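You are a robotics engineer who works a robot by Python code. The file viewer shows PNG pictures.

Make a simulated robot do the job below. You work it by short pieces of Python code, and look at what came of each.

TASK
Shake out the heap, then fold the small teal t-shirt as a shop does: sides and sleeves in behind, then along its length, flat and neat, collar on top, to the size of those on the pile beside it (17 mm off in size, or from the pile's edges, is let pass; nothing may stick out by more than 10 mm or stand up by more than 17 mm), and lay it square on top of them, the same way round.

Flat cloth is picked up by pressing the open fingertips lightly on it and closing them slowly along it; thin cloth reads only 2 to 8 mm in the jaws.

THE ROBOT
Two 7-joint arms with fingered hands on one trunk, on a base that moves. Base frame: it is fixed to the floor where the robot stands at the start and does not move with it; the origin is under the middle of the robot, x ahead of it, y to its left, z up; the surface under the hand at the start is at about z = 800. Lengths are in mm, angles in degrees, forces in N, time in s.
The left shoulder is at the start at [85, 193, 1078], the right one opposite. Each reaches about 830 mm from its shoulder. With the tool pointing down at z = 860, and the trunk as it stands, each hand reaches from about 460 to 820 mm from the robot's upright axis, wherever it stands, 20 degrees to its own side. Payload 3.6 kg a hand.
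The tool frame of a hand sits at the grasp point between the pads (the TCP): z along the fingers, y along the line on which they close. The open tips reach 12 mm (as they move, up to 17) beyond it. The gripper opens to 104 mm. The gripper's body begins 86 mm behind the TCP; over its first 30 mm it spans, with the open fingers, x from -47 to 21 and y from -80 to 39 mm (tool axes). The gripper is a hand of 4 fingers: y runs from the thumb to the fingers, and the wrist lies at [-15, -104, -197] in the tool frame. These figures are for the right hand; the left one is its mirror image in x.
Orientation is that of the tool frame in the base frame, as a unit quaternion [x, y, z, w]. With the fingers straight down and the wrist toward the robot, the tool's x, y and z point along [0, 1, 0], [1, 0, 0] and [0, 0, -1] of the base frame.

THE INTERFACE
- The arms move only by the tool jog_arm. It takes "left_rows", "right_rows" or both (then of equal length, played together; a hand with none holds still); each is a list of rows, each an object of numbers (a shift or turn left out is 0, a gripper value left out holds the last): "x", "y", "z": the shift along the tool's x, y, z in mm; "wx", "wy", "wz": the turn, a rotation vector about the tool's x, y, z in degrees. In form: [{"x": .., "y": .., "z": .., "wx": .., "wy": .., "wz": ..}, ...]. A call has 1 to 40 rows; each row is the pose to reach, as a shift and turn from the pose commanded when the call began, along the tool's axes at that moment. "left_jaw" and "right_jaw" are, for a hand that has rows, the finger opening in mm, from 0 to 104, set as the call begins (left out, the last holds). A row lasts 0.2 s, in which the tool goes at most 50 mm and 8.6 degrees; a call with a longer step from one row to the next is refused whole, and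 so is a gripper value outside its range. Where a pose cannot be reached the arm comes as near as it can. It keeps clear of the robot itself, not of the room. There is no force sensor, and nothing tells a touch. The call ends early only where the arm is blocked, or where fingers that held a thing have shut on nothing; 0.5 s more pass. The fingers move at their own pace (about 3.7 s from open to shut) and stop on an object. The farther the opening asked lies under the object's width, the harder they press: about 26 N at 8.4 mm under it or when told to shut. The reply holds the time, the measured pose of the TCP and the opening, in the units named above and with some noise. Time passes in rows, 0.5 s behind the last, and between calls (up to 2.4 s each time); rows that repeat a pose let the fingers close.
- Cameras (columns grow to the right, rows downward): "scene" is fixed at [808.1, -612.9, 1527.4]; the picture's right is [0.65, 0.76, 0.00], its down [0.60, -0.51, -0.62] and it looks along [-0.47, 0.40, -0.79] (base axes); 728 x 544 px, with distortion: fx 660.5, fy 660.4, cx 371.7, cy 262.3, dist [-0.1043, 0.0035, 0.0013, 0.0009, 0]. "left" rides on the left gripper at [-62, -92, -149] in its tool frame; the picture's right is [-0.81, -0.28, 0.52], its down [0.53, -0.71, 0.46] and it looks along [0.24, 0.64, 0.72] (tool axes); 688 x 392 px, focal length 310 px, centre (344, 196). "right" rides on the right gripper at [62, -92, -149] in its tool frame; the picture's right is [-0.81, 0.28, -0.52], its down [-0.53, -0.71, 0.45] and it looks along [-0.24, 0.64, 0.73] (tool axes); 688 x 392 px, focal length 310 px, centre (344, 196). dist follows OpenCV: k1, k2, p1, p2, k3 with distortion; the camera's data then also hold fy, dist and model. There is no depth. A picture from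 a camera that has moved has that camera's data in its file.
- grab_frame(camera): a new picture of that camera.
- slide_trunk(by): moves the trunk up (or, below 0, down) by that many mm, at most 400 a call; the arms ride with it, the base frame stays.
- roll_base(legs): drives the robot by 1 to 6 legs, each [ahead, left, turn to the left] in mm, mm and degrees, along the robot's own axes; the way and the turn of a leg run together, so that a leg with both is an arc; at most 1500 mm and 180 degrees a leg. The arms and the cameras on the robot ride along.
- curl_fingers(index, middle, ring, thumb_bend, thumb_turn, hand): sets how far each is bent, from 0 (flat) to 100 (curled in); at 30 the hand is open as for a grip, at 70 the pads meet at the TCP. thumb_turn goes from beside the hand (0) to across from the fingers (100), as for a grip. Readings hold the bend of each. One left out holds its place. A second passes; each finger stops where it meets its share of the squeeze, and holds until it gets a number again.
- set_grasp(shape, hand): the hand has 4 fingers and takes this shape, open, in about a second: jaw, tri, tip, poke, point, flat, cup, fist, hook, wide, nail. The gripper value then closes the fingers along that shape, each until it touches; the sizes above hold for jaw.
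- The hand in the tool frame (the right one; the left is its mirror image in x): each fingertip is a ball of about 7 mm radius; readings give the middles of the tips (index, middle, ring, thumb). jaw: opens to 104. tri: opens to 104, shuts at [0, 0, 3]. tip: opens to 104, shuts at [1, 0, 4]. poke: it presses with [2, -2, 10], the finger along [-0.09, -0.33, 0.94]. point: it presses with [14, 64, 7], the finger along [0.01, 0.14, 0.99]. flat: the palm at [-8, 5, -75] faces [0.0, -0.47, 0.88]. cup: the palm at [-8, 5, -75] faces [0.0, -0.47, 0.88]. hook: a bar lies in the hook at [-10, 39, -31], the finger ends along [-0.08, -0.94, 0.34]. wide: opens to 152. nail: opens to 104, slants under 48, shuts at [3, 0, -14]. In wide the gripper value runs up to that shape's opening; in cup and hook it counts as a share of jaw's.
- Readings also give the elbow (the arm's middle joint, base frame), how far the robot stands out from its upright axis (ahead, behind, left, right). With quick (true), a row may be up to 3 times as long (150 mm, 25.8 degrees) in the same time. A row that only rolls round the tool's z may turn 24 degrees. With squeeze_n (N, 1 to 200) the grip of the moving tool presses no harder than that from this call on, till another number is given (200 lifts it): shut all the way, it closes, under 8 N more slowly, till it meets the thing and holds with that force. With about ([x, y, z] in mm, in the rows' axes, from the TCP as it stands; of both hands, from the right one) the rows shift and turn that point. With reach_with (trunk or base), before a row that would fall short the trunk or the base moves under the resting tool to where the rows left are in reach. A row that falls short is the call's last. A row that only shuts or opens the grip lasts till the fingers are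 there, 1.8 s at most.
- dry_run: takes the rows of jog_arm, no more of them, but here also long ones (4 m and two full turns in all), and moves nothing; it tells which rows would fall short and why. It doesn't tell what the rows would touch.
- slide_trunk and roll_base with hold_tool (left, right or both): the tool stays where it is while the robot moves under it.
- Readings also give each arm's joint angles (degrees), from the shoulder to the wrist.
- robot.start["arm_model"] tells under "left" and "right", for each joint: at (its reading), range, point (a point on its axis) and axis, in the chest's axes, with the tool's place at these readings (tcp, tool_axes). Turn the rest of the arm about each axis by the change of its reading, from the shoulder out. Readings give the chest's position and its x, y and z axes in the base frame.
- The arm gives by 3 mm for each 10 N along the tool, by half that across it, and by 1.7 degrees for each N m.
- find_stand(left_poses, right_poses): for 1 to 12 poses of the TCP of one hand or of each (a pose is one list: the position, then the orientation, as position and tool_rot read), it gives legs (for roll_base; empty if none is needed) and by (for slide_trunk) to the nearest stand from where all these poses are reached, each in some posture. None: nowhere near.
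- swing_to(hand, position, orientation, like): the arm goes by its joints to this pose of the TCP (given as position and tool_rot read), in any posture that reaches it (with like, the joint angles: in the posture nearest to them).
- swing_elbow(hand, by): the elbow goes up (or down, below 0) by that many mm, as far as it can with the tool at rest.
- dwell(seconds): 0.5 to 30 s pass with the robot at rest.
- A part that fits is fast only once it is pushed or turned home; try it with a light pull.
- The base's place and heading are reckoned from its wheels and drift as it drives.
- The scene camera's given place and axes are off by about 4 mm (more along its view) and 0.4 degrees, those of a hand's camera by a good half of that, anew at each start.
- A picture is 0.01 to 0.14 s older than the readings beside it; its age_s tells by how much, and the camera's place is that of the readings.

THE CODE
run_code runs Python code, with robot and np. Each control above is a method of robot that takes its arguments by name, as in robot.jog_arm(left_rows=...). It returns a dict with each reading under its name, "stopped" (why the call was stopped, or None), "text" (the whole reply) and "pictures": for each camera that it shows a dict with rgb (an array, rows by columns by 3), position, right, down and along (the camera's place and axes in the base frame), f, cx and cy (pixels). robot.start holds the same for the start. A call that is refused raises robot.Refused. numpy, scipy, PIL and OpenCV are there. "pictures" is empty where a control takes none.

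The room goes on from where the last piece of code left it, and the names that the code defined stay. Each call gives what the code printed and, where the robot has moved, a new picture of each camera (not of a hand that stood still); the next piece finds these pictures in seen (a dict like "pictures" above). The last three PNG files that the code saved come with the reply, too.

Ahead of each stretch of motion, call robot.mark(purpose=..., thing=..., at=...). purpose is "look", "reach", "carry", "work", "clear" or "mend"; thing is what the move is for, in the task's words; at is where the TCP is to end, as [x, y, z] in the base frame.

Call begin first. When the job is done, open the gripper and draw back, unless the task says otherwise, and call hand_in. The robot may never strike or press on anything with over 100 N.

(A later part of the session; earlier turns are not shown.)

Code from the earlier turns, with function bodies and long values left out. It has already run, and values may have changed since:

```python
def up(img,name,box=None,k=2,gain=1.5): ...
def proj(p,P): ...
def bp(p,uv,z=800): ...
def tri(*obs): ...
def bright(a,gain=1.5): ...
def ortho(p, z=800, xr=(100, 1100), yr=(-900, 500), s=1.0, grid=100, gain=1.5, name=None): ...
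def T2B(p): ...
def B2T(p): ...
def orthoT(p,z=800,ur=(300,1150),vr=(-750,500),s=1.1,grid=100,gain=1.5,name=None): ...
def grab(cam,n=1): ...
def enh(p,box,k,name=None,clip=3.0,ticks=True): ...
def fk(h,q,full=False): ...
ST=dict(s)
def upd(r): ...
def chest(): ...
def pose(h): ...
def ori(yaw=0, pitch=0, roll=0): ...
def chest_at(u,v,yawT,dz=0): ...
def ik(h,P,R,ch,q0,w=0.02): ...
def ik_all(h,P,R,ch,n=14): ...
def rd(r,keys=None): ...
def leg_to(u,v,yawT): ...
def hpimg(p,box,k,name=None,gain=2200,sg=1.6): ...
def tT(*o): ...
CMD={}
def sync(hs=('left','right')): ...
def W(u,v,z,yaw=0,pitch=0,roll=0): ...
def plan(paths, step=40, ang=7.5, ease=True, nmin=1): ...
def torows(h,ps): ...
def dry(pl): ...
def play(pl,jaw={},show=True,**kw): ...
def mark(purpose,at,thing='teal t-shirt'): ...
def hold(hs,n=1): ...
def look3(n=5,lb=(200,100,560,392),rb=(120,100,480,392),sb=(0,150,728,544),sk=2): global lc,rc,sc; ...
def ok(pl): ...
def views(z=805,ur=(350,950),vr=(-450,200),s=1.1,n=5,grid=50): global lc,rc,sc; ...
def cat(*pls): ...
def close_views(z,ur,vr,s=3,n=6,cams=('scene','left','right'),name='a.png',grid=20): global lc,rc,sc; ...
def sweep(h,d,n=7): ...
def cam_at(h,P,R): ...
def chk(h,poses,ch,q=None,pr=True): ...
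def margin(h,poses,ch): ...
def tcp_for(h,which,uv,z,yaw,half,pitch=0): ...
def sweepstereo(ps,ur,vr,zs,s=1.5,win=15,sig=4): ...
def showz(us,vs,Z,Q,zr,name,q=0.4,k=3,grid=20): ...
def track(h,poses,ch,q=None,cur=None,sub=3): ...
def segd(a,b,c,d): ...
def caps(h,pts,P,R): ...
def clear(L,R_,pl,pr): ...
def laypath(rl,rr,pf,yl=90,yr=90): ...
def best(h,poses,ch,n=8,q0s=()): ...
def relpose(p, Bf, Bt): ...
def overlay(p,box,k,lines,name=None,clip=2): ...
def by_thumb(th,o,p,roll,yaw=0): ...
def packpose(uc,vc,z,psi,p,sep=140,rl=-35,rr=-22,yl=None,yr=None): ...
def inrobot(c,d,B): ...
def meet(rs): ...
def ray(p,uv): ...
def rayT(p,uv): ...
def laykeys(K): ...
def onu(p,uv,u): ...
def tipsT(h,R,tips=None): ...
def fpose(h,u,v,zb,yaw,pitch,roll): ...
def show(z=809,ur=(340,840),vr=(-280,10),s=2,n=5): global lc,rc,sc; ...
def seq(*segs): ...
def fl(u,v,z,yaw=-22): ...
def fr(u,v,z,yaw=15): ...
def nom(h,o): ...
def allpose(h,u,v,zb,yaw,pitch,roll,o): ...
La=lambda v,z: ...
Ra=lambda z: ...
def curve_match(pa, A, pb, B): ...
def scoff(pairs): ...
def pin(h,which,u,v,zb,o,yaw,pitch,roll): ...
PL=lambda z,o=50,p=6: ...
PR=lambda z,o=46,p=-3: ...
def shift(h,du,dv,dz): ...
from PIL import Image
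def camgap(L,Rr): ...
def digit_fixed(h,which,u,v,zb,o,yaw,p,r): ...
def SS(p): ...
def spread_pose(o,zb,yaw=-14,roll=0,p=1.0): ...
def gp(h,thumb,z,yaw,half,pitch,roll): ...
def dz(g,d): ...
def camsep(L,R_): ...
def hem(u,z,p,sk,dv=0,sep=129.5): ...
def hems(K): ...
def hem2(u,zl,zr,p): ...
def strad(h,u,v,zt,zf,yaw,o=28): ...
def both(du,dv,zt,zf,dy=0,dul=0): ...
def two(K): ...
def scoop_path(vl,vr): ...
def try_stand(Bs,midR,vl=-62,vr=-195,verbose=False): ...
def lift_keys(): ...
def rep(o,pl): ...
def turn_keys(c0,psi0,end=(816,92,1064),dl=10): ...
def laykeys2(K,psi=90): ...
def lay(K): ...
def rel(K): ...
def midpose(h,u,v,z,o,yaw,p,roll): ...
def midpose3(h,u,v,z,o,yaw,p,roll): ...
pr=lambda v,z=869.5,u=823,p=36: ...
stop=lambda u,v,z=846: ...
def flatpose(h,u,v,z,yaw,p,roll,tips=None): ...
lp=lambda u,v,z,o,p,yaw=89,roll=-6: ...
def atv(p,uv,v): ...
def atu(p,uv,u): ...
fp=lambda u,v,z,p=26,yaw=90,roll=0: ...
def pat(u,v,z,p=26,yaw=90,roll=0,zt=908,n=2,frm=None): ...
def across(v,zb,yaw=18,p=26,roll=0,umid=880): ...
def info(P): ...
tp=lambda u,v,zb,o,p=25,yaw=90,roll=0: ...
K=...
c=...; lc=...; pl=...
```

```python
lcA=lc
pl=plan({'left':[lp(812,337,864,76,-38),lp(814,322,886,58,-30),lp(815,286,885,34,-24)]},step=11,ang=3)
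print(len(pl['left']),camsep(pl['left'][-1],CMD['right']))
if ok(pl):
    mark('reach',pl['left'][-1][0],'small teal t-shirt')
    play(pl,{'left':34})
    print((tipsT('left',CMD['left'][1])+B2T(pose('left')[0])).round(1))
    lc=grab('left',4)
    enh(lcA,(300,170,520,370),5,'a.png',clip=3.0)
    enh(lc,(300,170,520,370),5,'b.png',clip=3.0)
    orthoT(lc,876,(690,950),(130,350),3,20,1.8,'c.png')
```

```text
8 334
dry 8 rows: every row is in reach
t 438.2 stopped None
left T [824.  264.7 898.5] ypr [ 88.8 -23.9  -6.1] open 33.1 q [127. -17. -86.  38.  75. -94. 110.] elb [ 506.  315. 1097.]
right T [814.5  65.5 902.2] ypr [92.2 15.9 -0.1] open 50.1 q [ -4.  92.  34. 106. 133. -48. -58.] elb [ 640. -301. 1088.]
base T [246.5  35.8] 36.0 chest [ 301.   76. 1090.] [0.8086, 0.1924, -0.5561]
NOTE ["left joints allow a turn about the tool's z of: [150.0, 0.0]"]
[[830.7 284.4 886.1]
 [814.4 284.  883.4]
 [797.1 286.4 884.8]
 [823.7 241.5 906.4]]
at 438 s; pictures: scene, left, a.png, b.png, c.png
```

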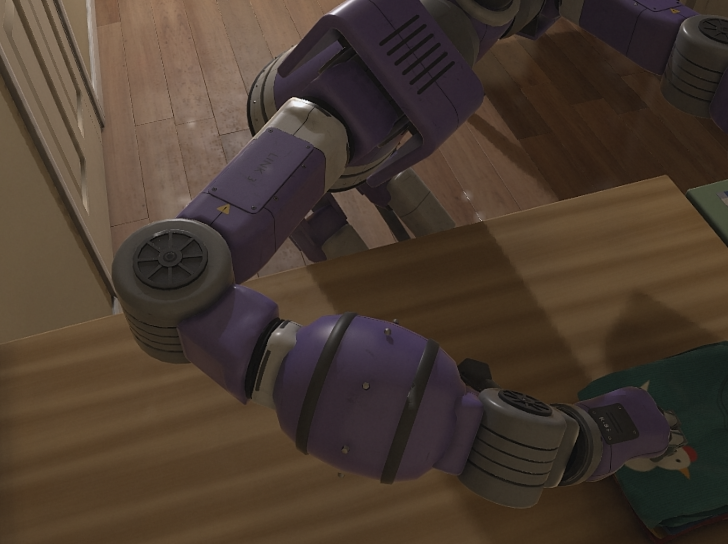

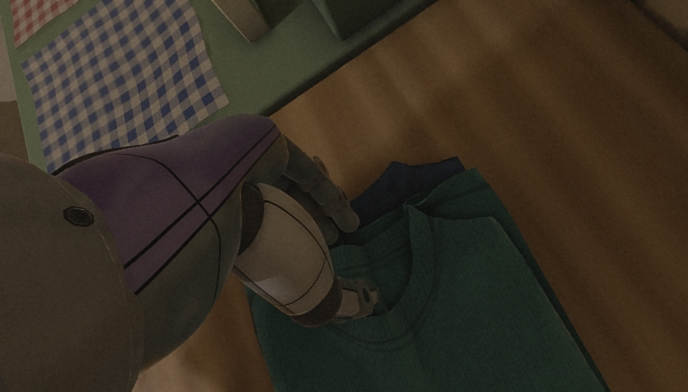

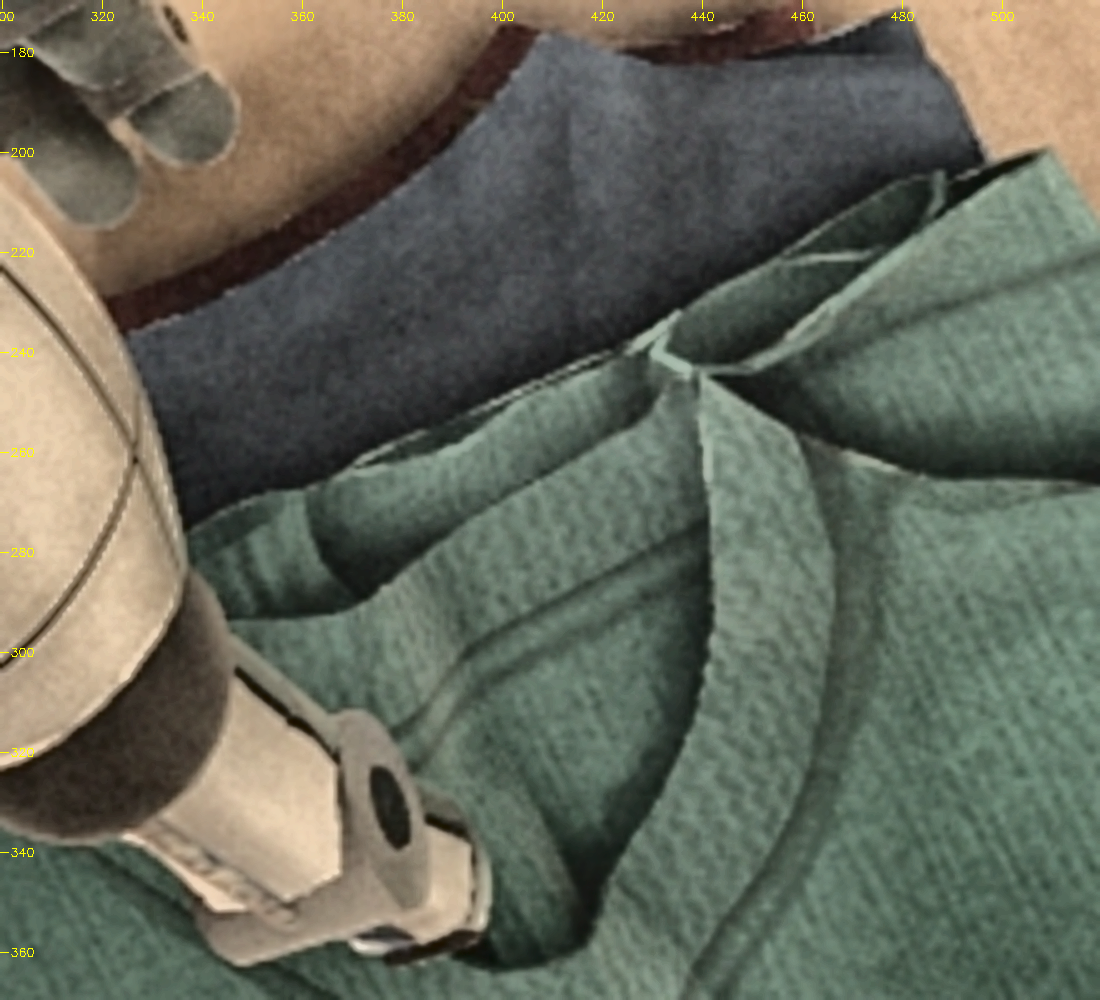

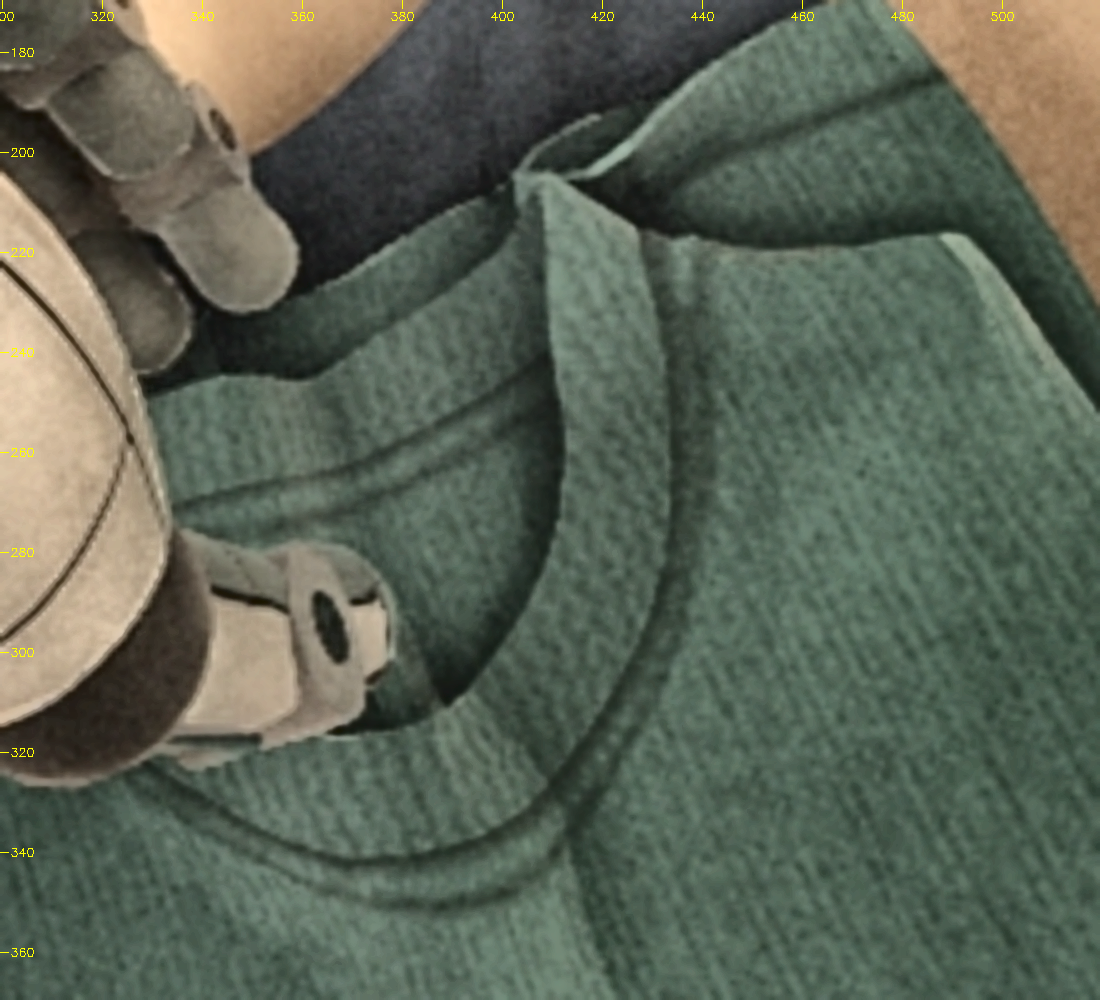

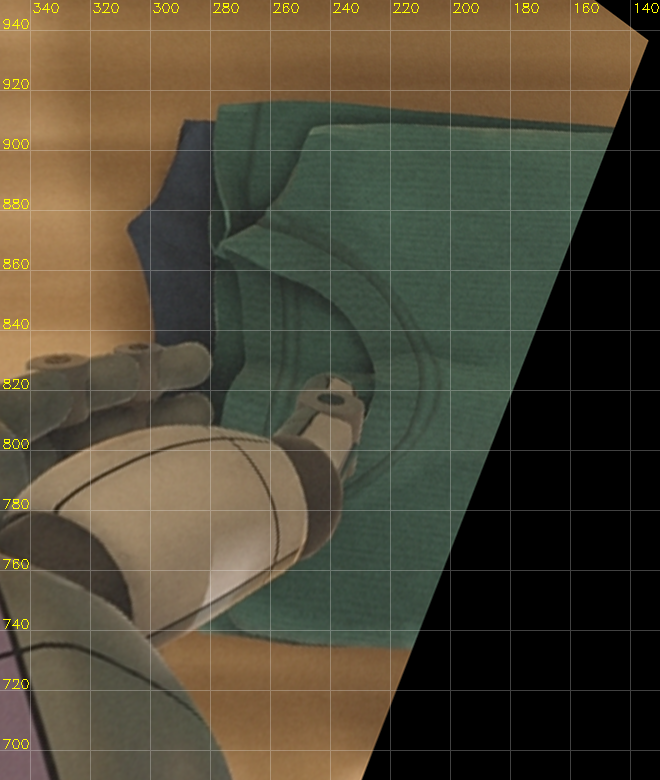

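```python
for n,a,b in [('band valley',(377,286.5),(364,244.5)),('band crest',(358,293),(346,244.5)),('hem notch',(360,268),(341,233)),('neck tip',(439.5,244.5),(408.5,205)),('hem ridge',(430.5,240),(402.5,204.5)),('rim kink',(418,357),(389,310.5)),('band/rim',(441,274),(410,240))]:
    print(n,tT((lcA,a),(lc,b)))
```

```text
band valley (array([827.3, 268.8, 873.3]), array([3.3, 3.3]))
band crest (array([817.8, 273.4, 881.9]), array([3.8, 3.8]))
hem notch (array([819.7, 283.3, 870.5]), array([0.2, 0.2]))
neck tip (array([869. , 275.8, 879.6]), array([0.3, 0.3]))
hem ridge (array([865.9, 279. , 874. ]), array([0.3, 0.3]))
rim kink (array([827.2, 226.2, 886.5]), array([0.9, 0.9]))
band/rim (array([859.8, 257. , 871.5]), array([1.5, 1.5]))
at 438 s; pictures: none, as the robot has not moved
```

```python
pl=plan({'left':[lp(808,283,879,33,-27),lp(807,278,876.5,33,-30)]},step=5,ang=3)
if ok(pl):
    mark('reach',pl['left'][-1][0],'small teal t-shirt')
    play(pl,show=False)
    K=[lp(807,v,z,o,p) for v,z,o,p in [(274,876,30,-31),(270,876,25,-32),(267,876,20,-33),(266,876,14,-33),(266,876,9,-33),(266,876,5,-33),(266,876.5,4,-33),(266,877,4,-33)]]
    pl={'left':K}
    if ok(pl):
        play(pl,{'left':0})
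        print(ST['left_fingertips'])
        print((tipsT('left',pose('left')[1])+B2T(pose('left')[0])).round(1))
        lc=grab('left',4)
        enh(lc,(280,130,520,350),4.5,'b.png',clip=3.0)
        orthoT(lc,876,(690,950),(130,350),3,20,1.8,'a.png')
```

```text
dry 4 rows: every row is in reach
NOTE ["left joints allow a turn about the tool's z of: [150.0, 0.0]"]
dry 8 rows: every row is in reach
t 441.4 stopped None
left T [816.2 259.8 885.2] ypr [ 89.  -33.   -5.9] open 0.0 q [124. -12. -82.  42.  78. -92. 110.] elb [ 500.  341. 1082.]
right T [814.5  65.4 902.2] ypr [92.2 15.9 -0.1] open 50.1 q [ -4.  92.  34. 106. 133. -48. -58.] elb [ 640. -301. 1088.]
base T [246.5  35.8] 36.0 chest [ 302.   76. 1090.] [0.8085, 0.1924, -0.5561]
NOTE ["left joints allow a turn about the tool's z of: [150.0, -10.0]"]
[[-4.8, 2.7, 3.4], [9.6, 1.8, 4.2], [27.8, -0.4, 1.0], [1.1, -9.3, 3.8]]
[[821.3 260.4 881.3]
 [807.  258.7 879.9]
 [788.6 257.8 882.2]
 [815.3 249.9 887. ]]
at 441 s; pictures: scene, left, b.png, a.png
```

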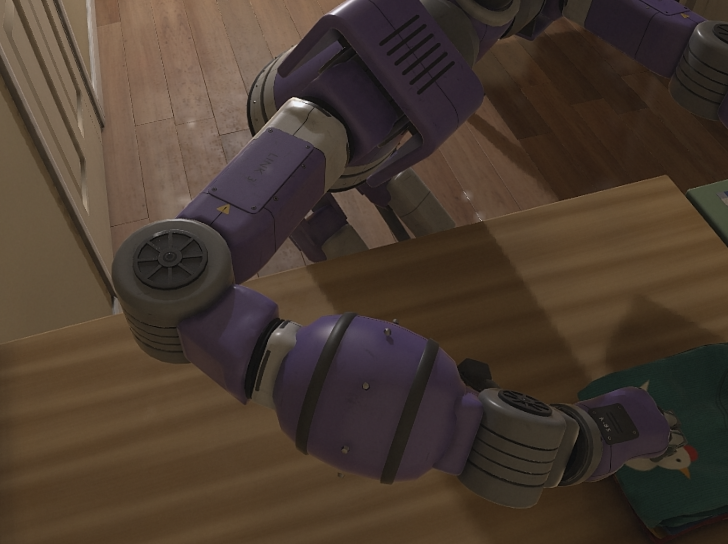

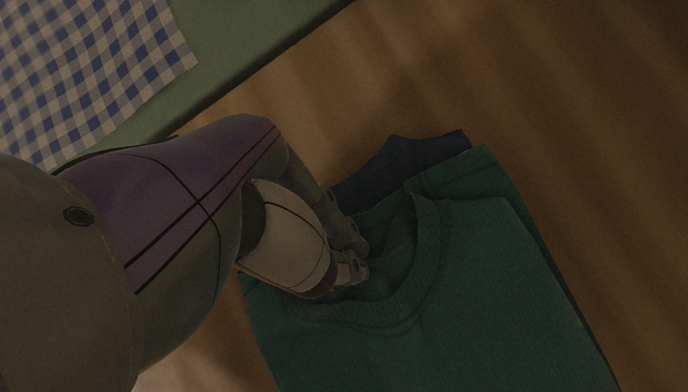

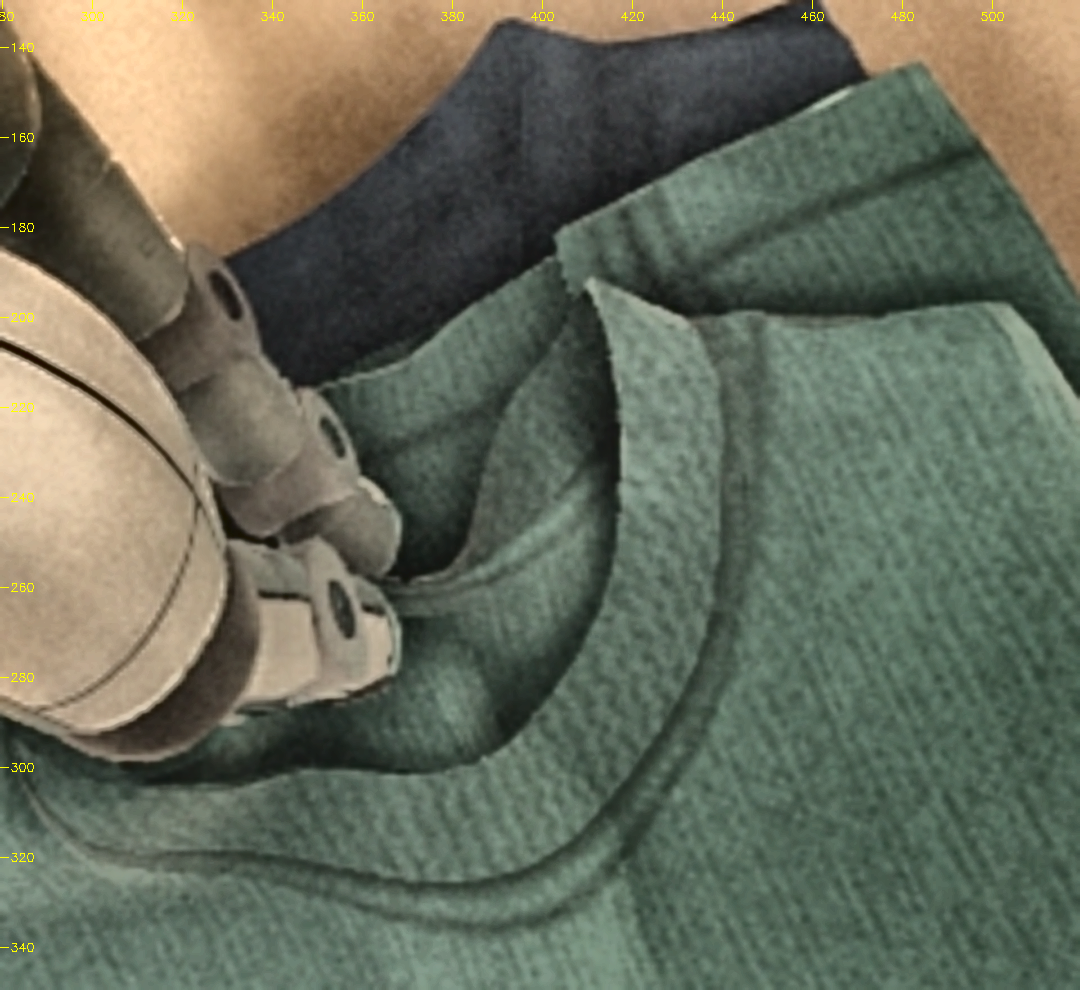

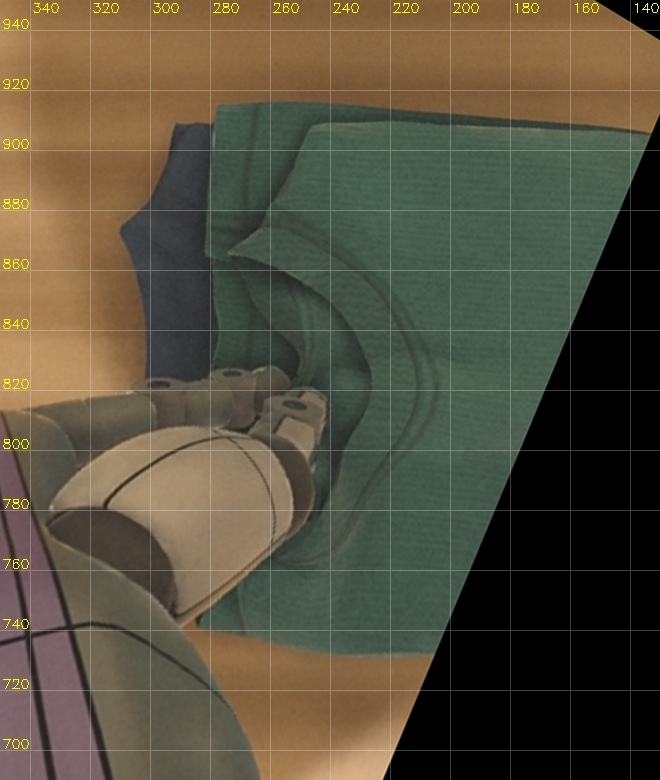

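```python
lc1=lc; sc1=grab('scene',3); rc1=grab('right',3)
pl=plan({'left':[shift('left',0,3,10),shift('left',1,18,16)]},step=8)
if ok(pl):
    mark('work',pl['left'][-1][0],'small teal t-shirt')
    play(pl)
    lc=grab('left',4); rc=grab('right',4); sc=grab('scene',4)
    A=orthoT(lc,876,(690,950),(150,350),3,20,1.8); B=orthoT(lc1,876,(690,950),(150,350),3,20,1.8)
    Image.fromarray(np.hstack([A,B])).save('a.png')
    a=enh(sc,(560,320,728,544),3.5,clip=2.0); b=enh(sc1,(560,320,728,544),3.5,clip=2.0)
    Image.fromarray(np.hstack([a,b])).save('b.png')
    enh(rc,(180,80,520,392),3,'c.png',clip=3.0)
```

```text
dry 5 rows: every row is in reach
t 442.7 stopped None
left T [817.5 278.  902.1] ypr [ 88.9 -33.1  -6. ] open 0.0 q [125. -12. -81.  40.  79. -93. 107.] elb [ 499.  344. 1091.]
right T [814.5  65.4 902.1] ypr [92.2 15.9 -0.1] open 50.1 q [ -4.  92.  34. 106. 133. -48. -58.] elb [ 640. -301. 1088.]
base T [246.5  35.8] 36.0 chest [ 302.   76. 1090.] [0.8085, 0.1925, -0.5561]
NOTE ["left joints allow a turn about the tool's z of: [140.0, 0.0]"]
at 443 s; pictures: scene, left, a.png, b.png, c.png
```

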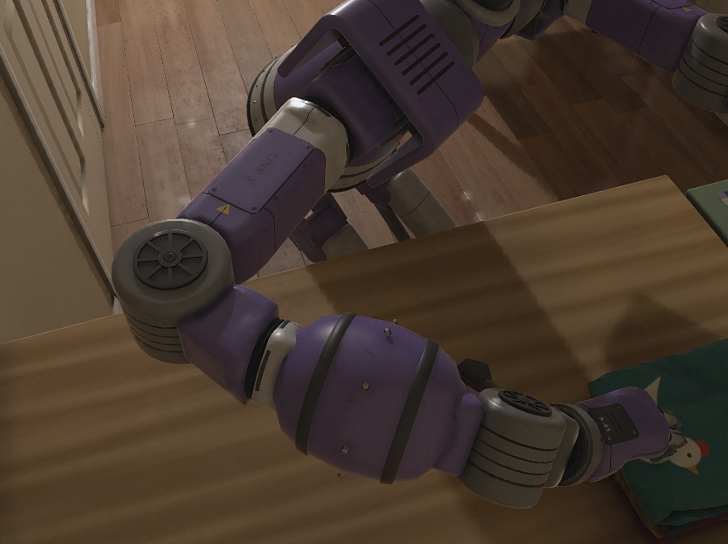

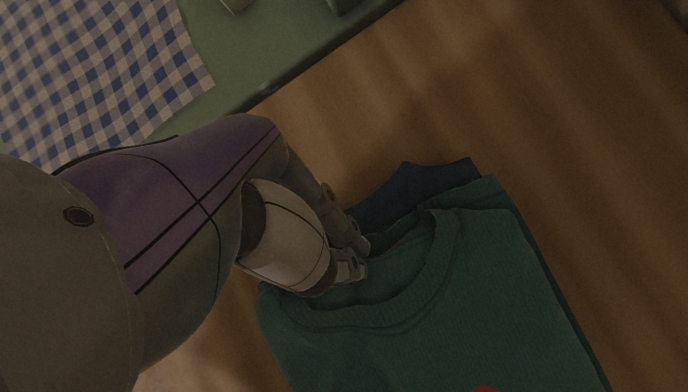

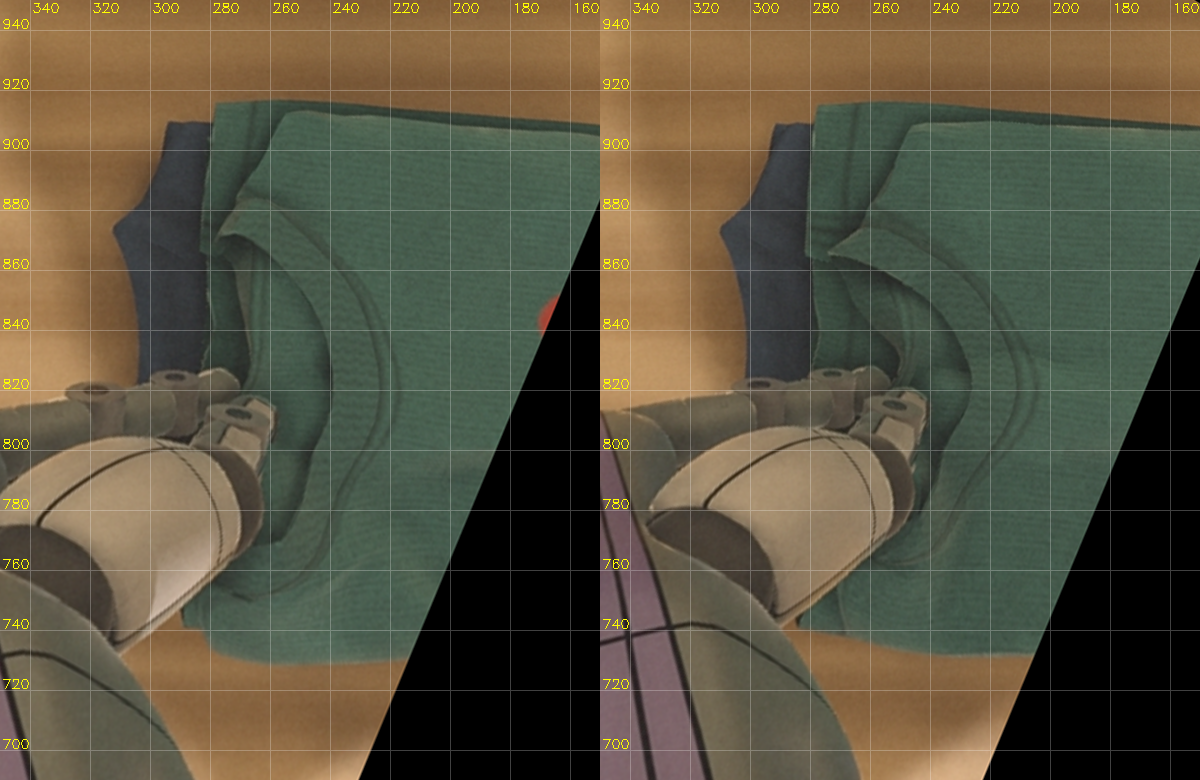

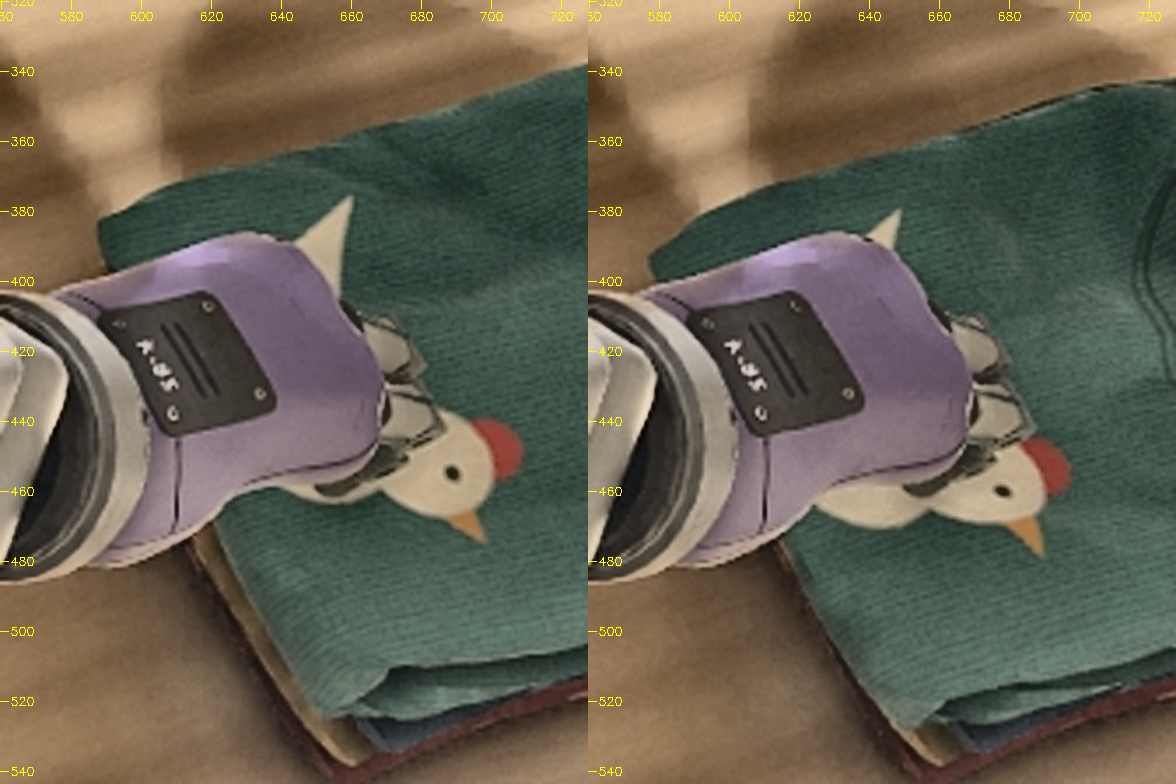

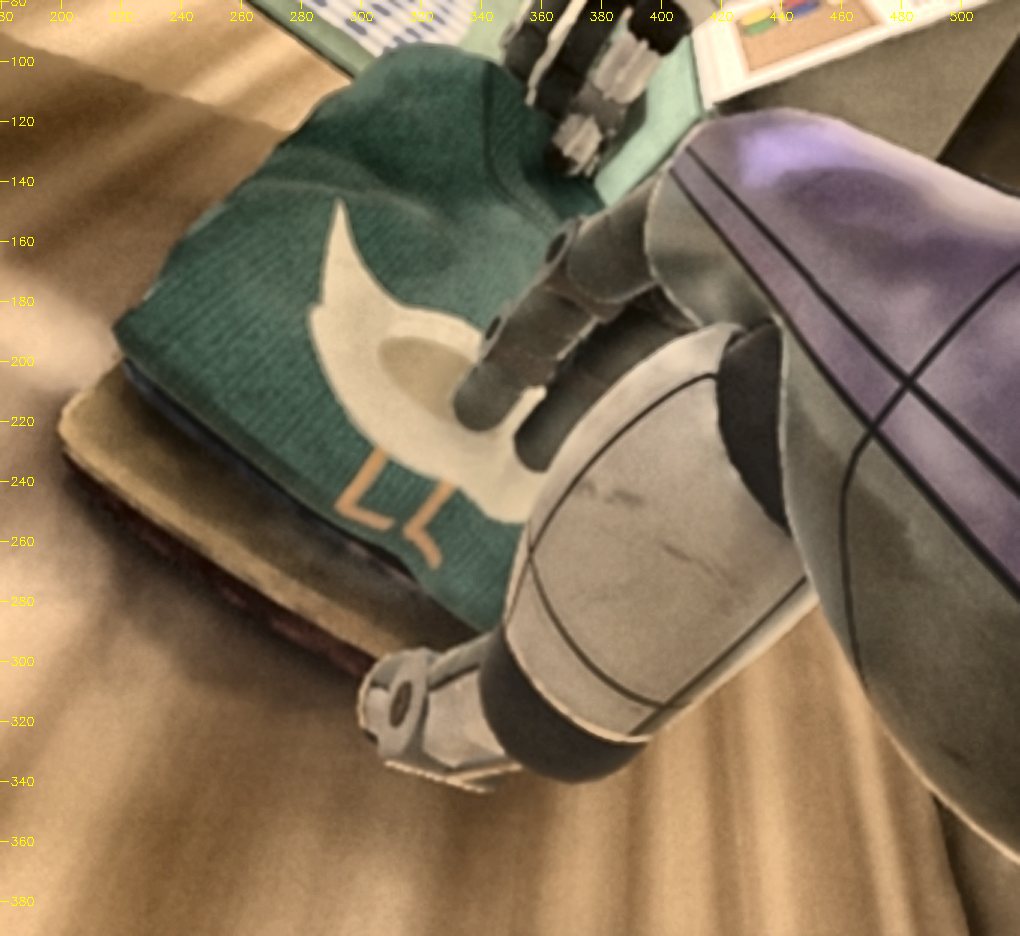

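```python
lc1,sc1,rc1=lc,sc,rc
rp=lambda u,v,z,o=50,p=14,yaw=91,roll=4: midpose3('right',u,v,z,o,yaw,p,roll)
print((tipsT('right',rp(818,100,882)[1],nom('right',50))+B2T(rp(818,100,882)[0])).round(1))
pl=seq(({'left':[CMD['left']],'right':[rp(818,99,882)]},dict(step=10)),({'left':[shift('left',-2,15,0)],'right':[rp(818,114,881)]},dict(step=5)))
if ok(pl):
    mark('work',pl['left'][-1][0],'small teal t-shirt')
    play(pl)
    lc=grab('left',4); rc=grab('right',4); sc=grab('scene',4)
    A=orthoT(lc,876,(690,950),(150,350),3,20,1.8); B=orthoT(lc1,876,(690,950),(150,350),3,20,1.8)
    Image.fromarray(np.hstack([A,B])).save('a.png')
    a=enh(sc,(560,320,728,544),3.5,clip=2.0); b=enh(sc1,(560,320,728,544),3.5,clip=2.0)
    Image.fromarray(np.hstack([a,b])).save('b.png')
    enh(rc,(180,80,520,392),3,'c.png',clip=3.0)
```

```text
[[801.1  99.7 881.8]
 [818.1 100.3 880.7]
 [834.8  99.9 883.5]
 [808.3  36.8 867.1]]
dry 9 rows: every row is in reach
t 445.1 stopped None
left T [815.6 292.8 902.1] ypr [ 88.8 -33.   -6. ] open 0.0 q [125. -10. -80.  40.  78. -93. 106.] elb [ 495.  352. 1090.]
right T [808.2  81.7 877.1] ypr [91.2 14.1  3.9] open 49.9 q [-10.  99.  32. 105. 140. -43. -61.] elb [ 658. -282. 1109.]
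base T [246.5  35.8] 36.0 chest [ 302.   76. 1090.] [0.8085, 0.1925, -0.5561]
NOTE ["left joints allow a turn about the tool's z of: [140.0, -10.0]", "right joints allow a turn about the tool's z of: [210.0, -140.0]"]
at 445 s; pictures: scene, right, left, a.png, b.png, c.png
```

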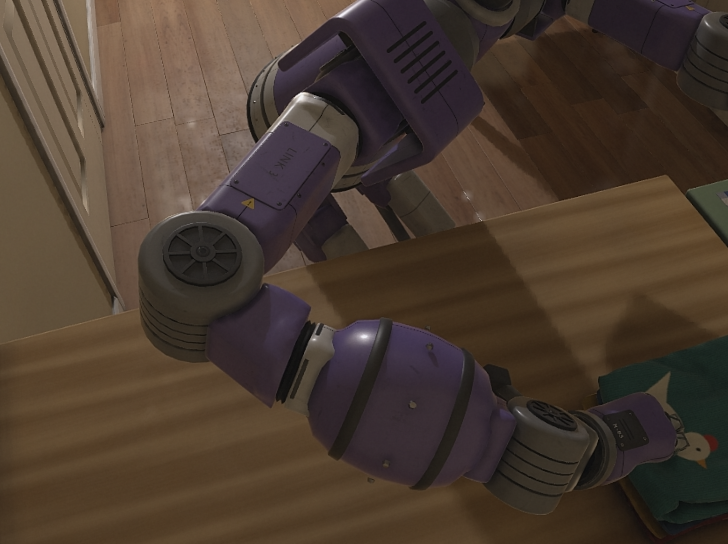

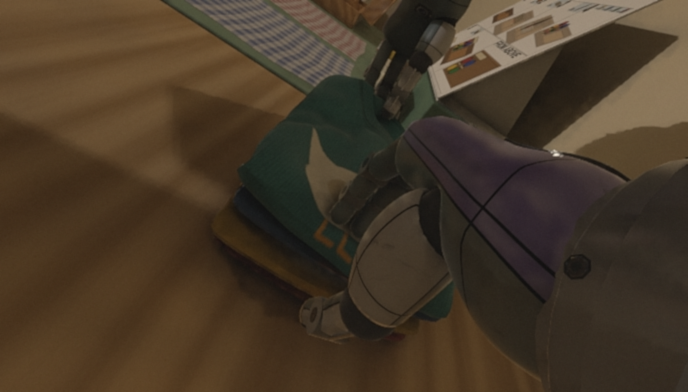

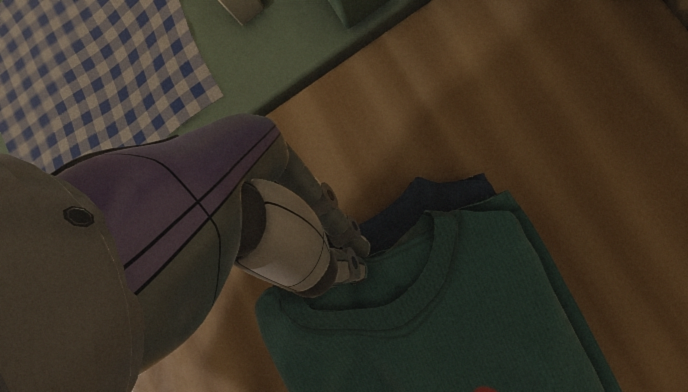

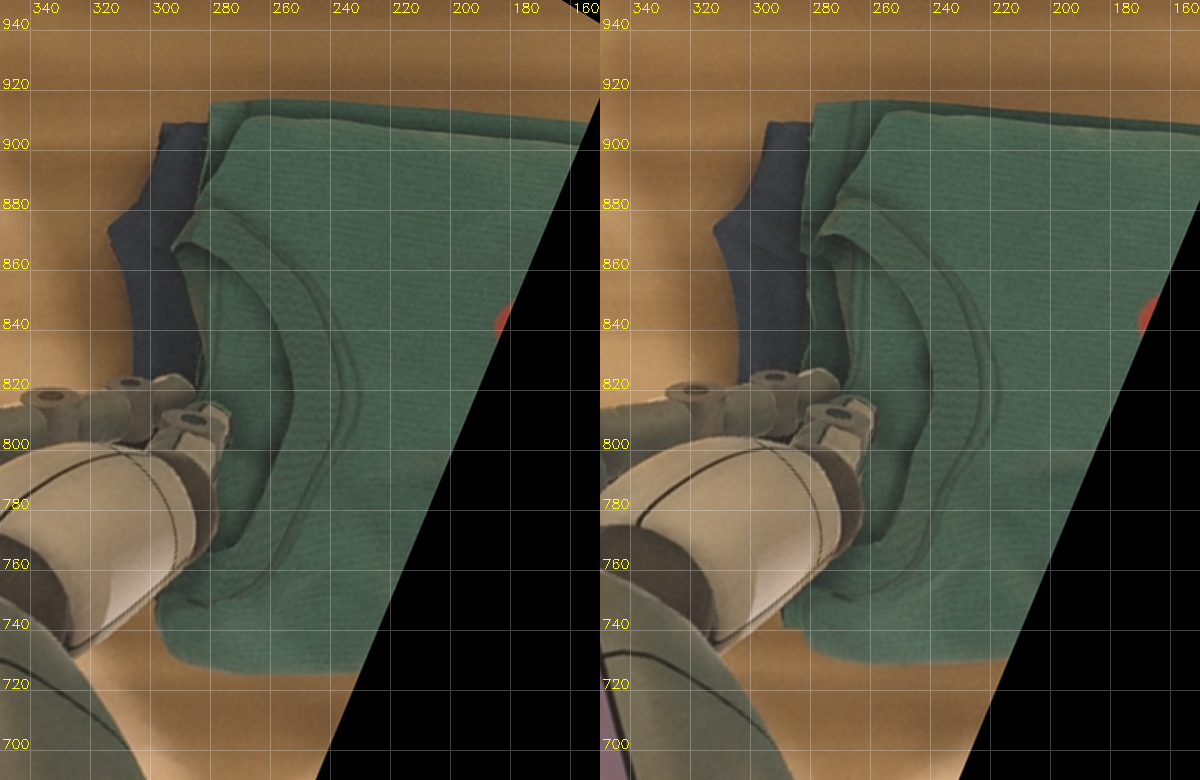

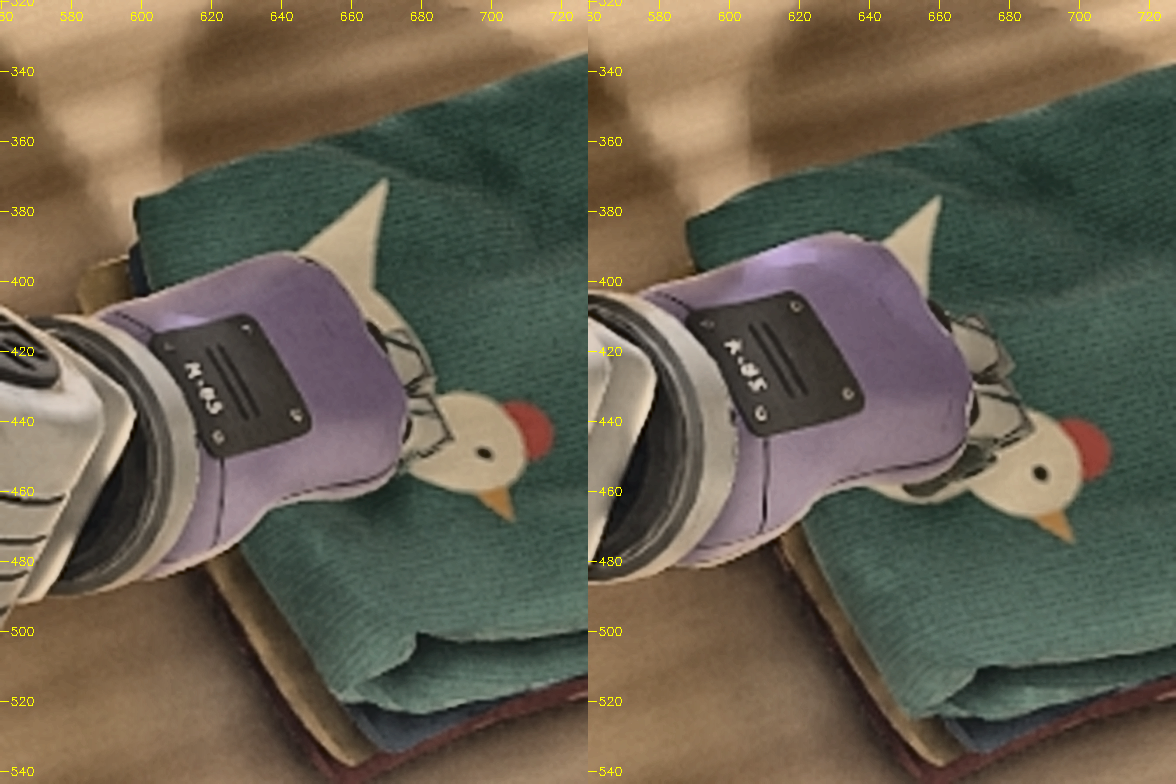

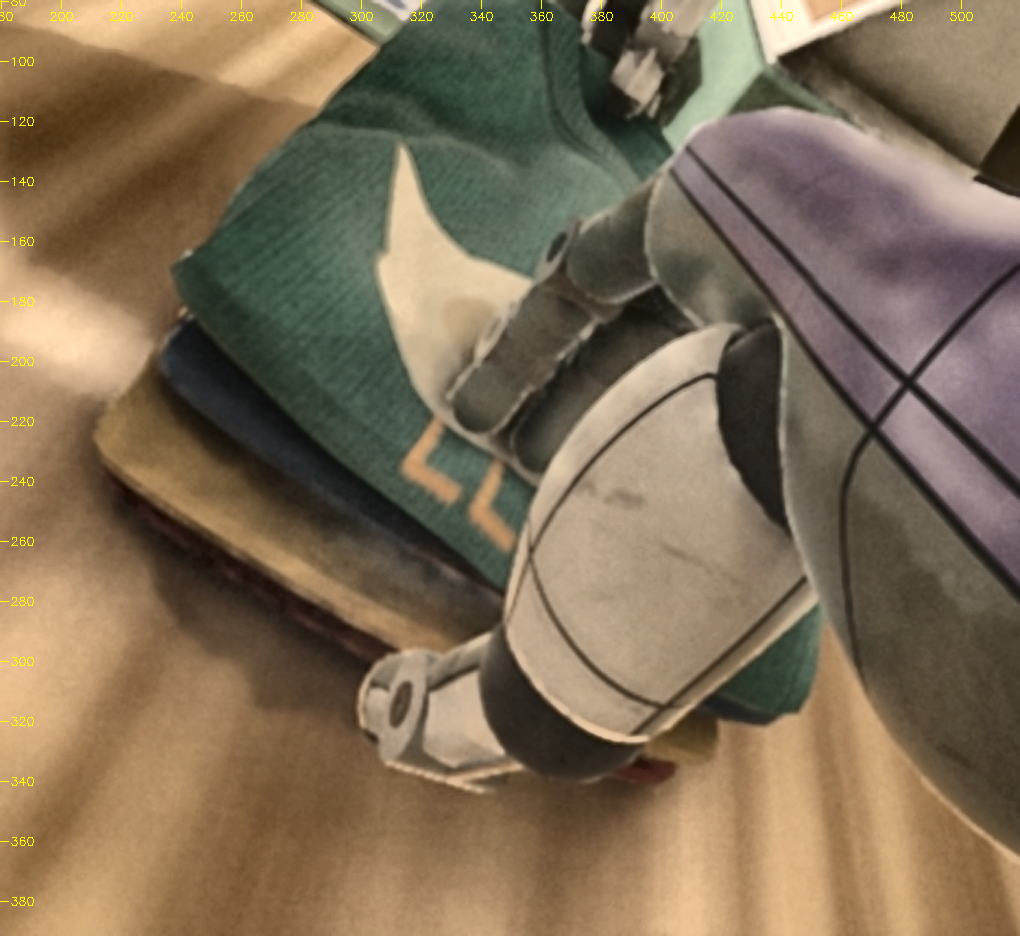

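```python
lc1,sc1,rc1=lc,sc,rc
L0=CMD['left']
pl=seq(({'left':[L0,L0,L0],'right':[rp(812,113,897),rp(775,111,900),rp(765,112,881)]},dict(step=20)),({'left':[shift('left',-2,14,-1)],'right':[rp(765,123,880)]},dict(step=5)))
if ok(pl):
    mark('work',pl['left'][-1][0],'small teal t-shirt')
    play(pl)
    lc=grab('left',4); rc=grab('right',4); sc=grab('scene',4)
    A=orthoT(lc,876,(690,950),(150,350),3,20,1.8); B=orthoT(lc1,876,(690,950),(150,350),3,20,1.8)
    Image.fromarray(np.hstack([A,B])).save('a.png')
    a=enh(sc,(560,320,728,544),3.5,clip=2.0); b=enh(sc1,(560,320,728,544),3.5,clip=2.0)
    Image.fromarray(np.hstack([a,b])).save('b.png')
    enh(rc,(180,80,520,392),3,'c.png',clip=3.0)
```

```text
dry 9 rows: every row is in reach
t 448.9 stopped None
left T [813.6 306.7 900.7] ypr [ 88.9 -33.1  -6. ] open 0.0 q [125.  -8. -82.  40.  80. -92. 104.] elb [ 493.  359. 1093.]
right T [754.8  90.8 876.7] ypr [91.2 14.1  3.8] open 50.1 q [ -3.  92.  28. 118. 125. -41. -46.] elb [ 638. -303. 1085.]
base T [246.5  35.8] 36.0 chest [ 301.   76. 1092.] [0.8094, 0.1926, -0.5548]
NOTE ["left joints allow a turn about the tool's z of: [140.0, -10.0]", "right joints allow a turn about the tool's z of: [190.0, -160.0]"]
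at 449 s; pictures: scene, right, left, a.png, b.png, c.png
```

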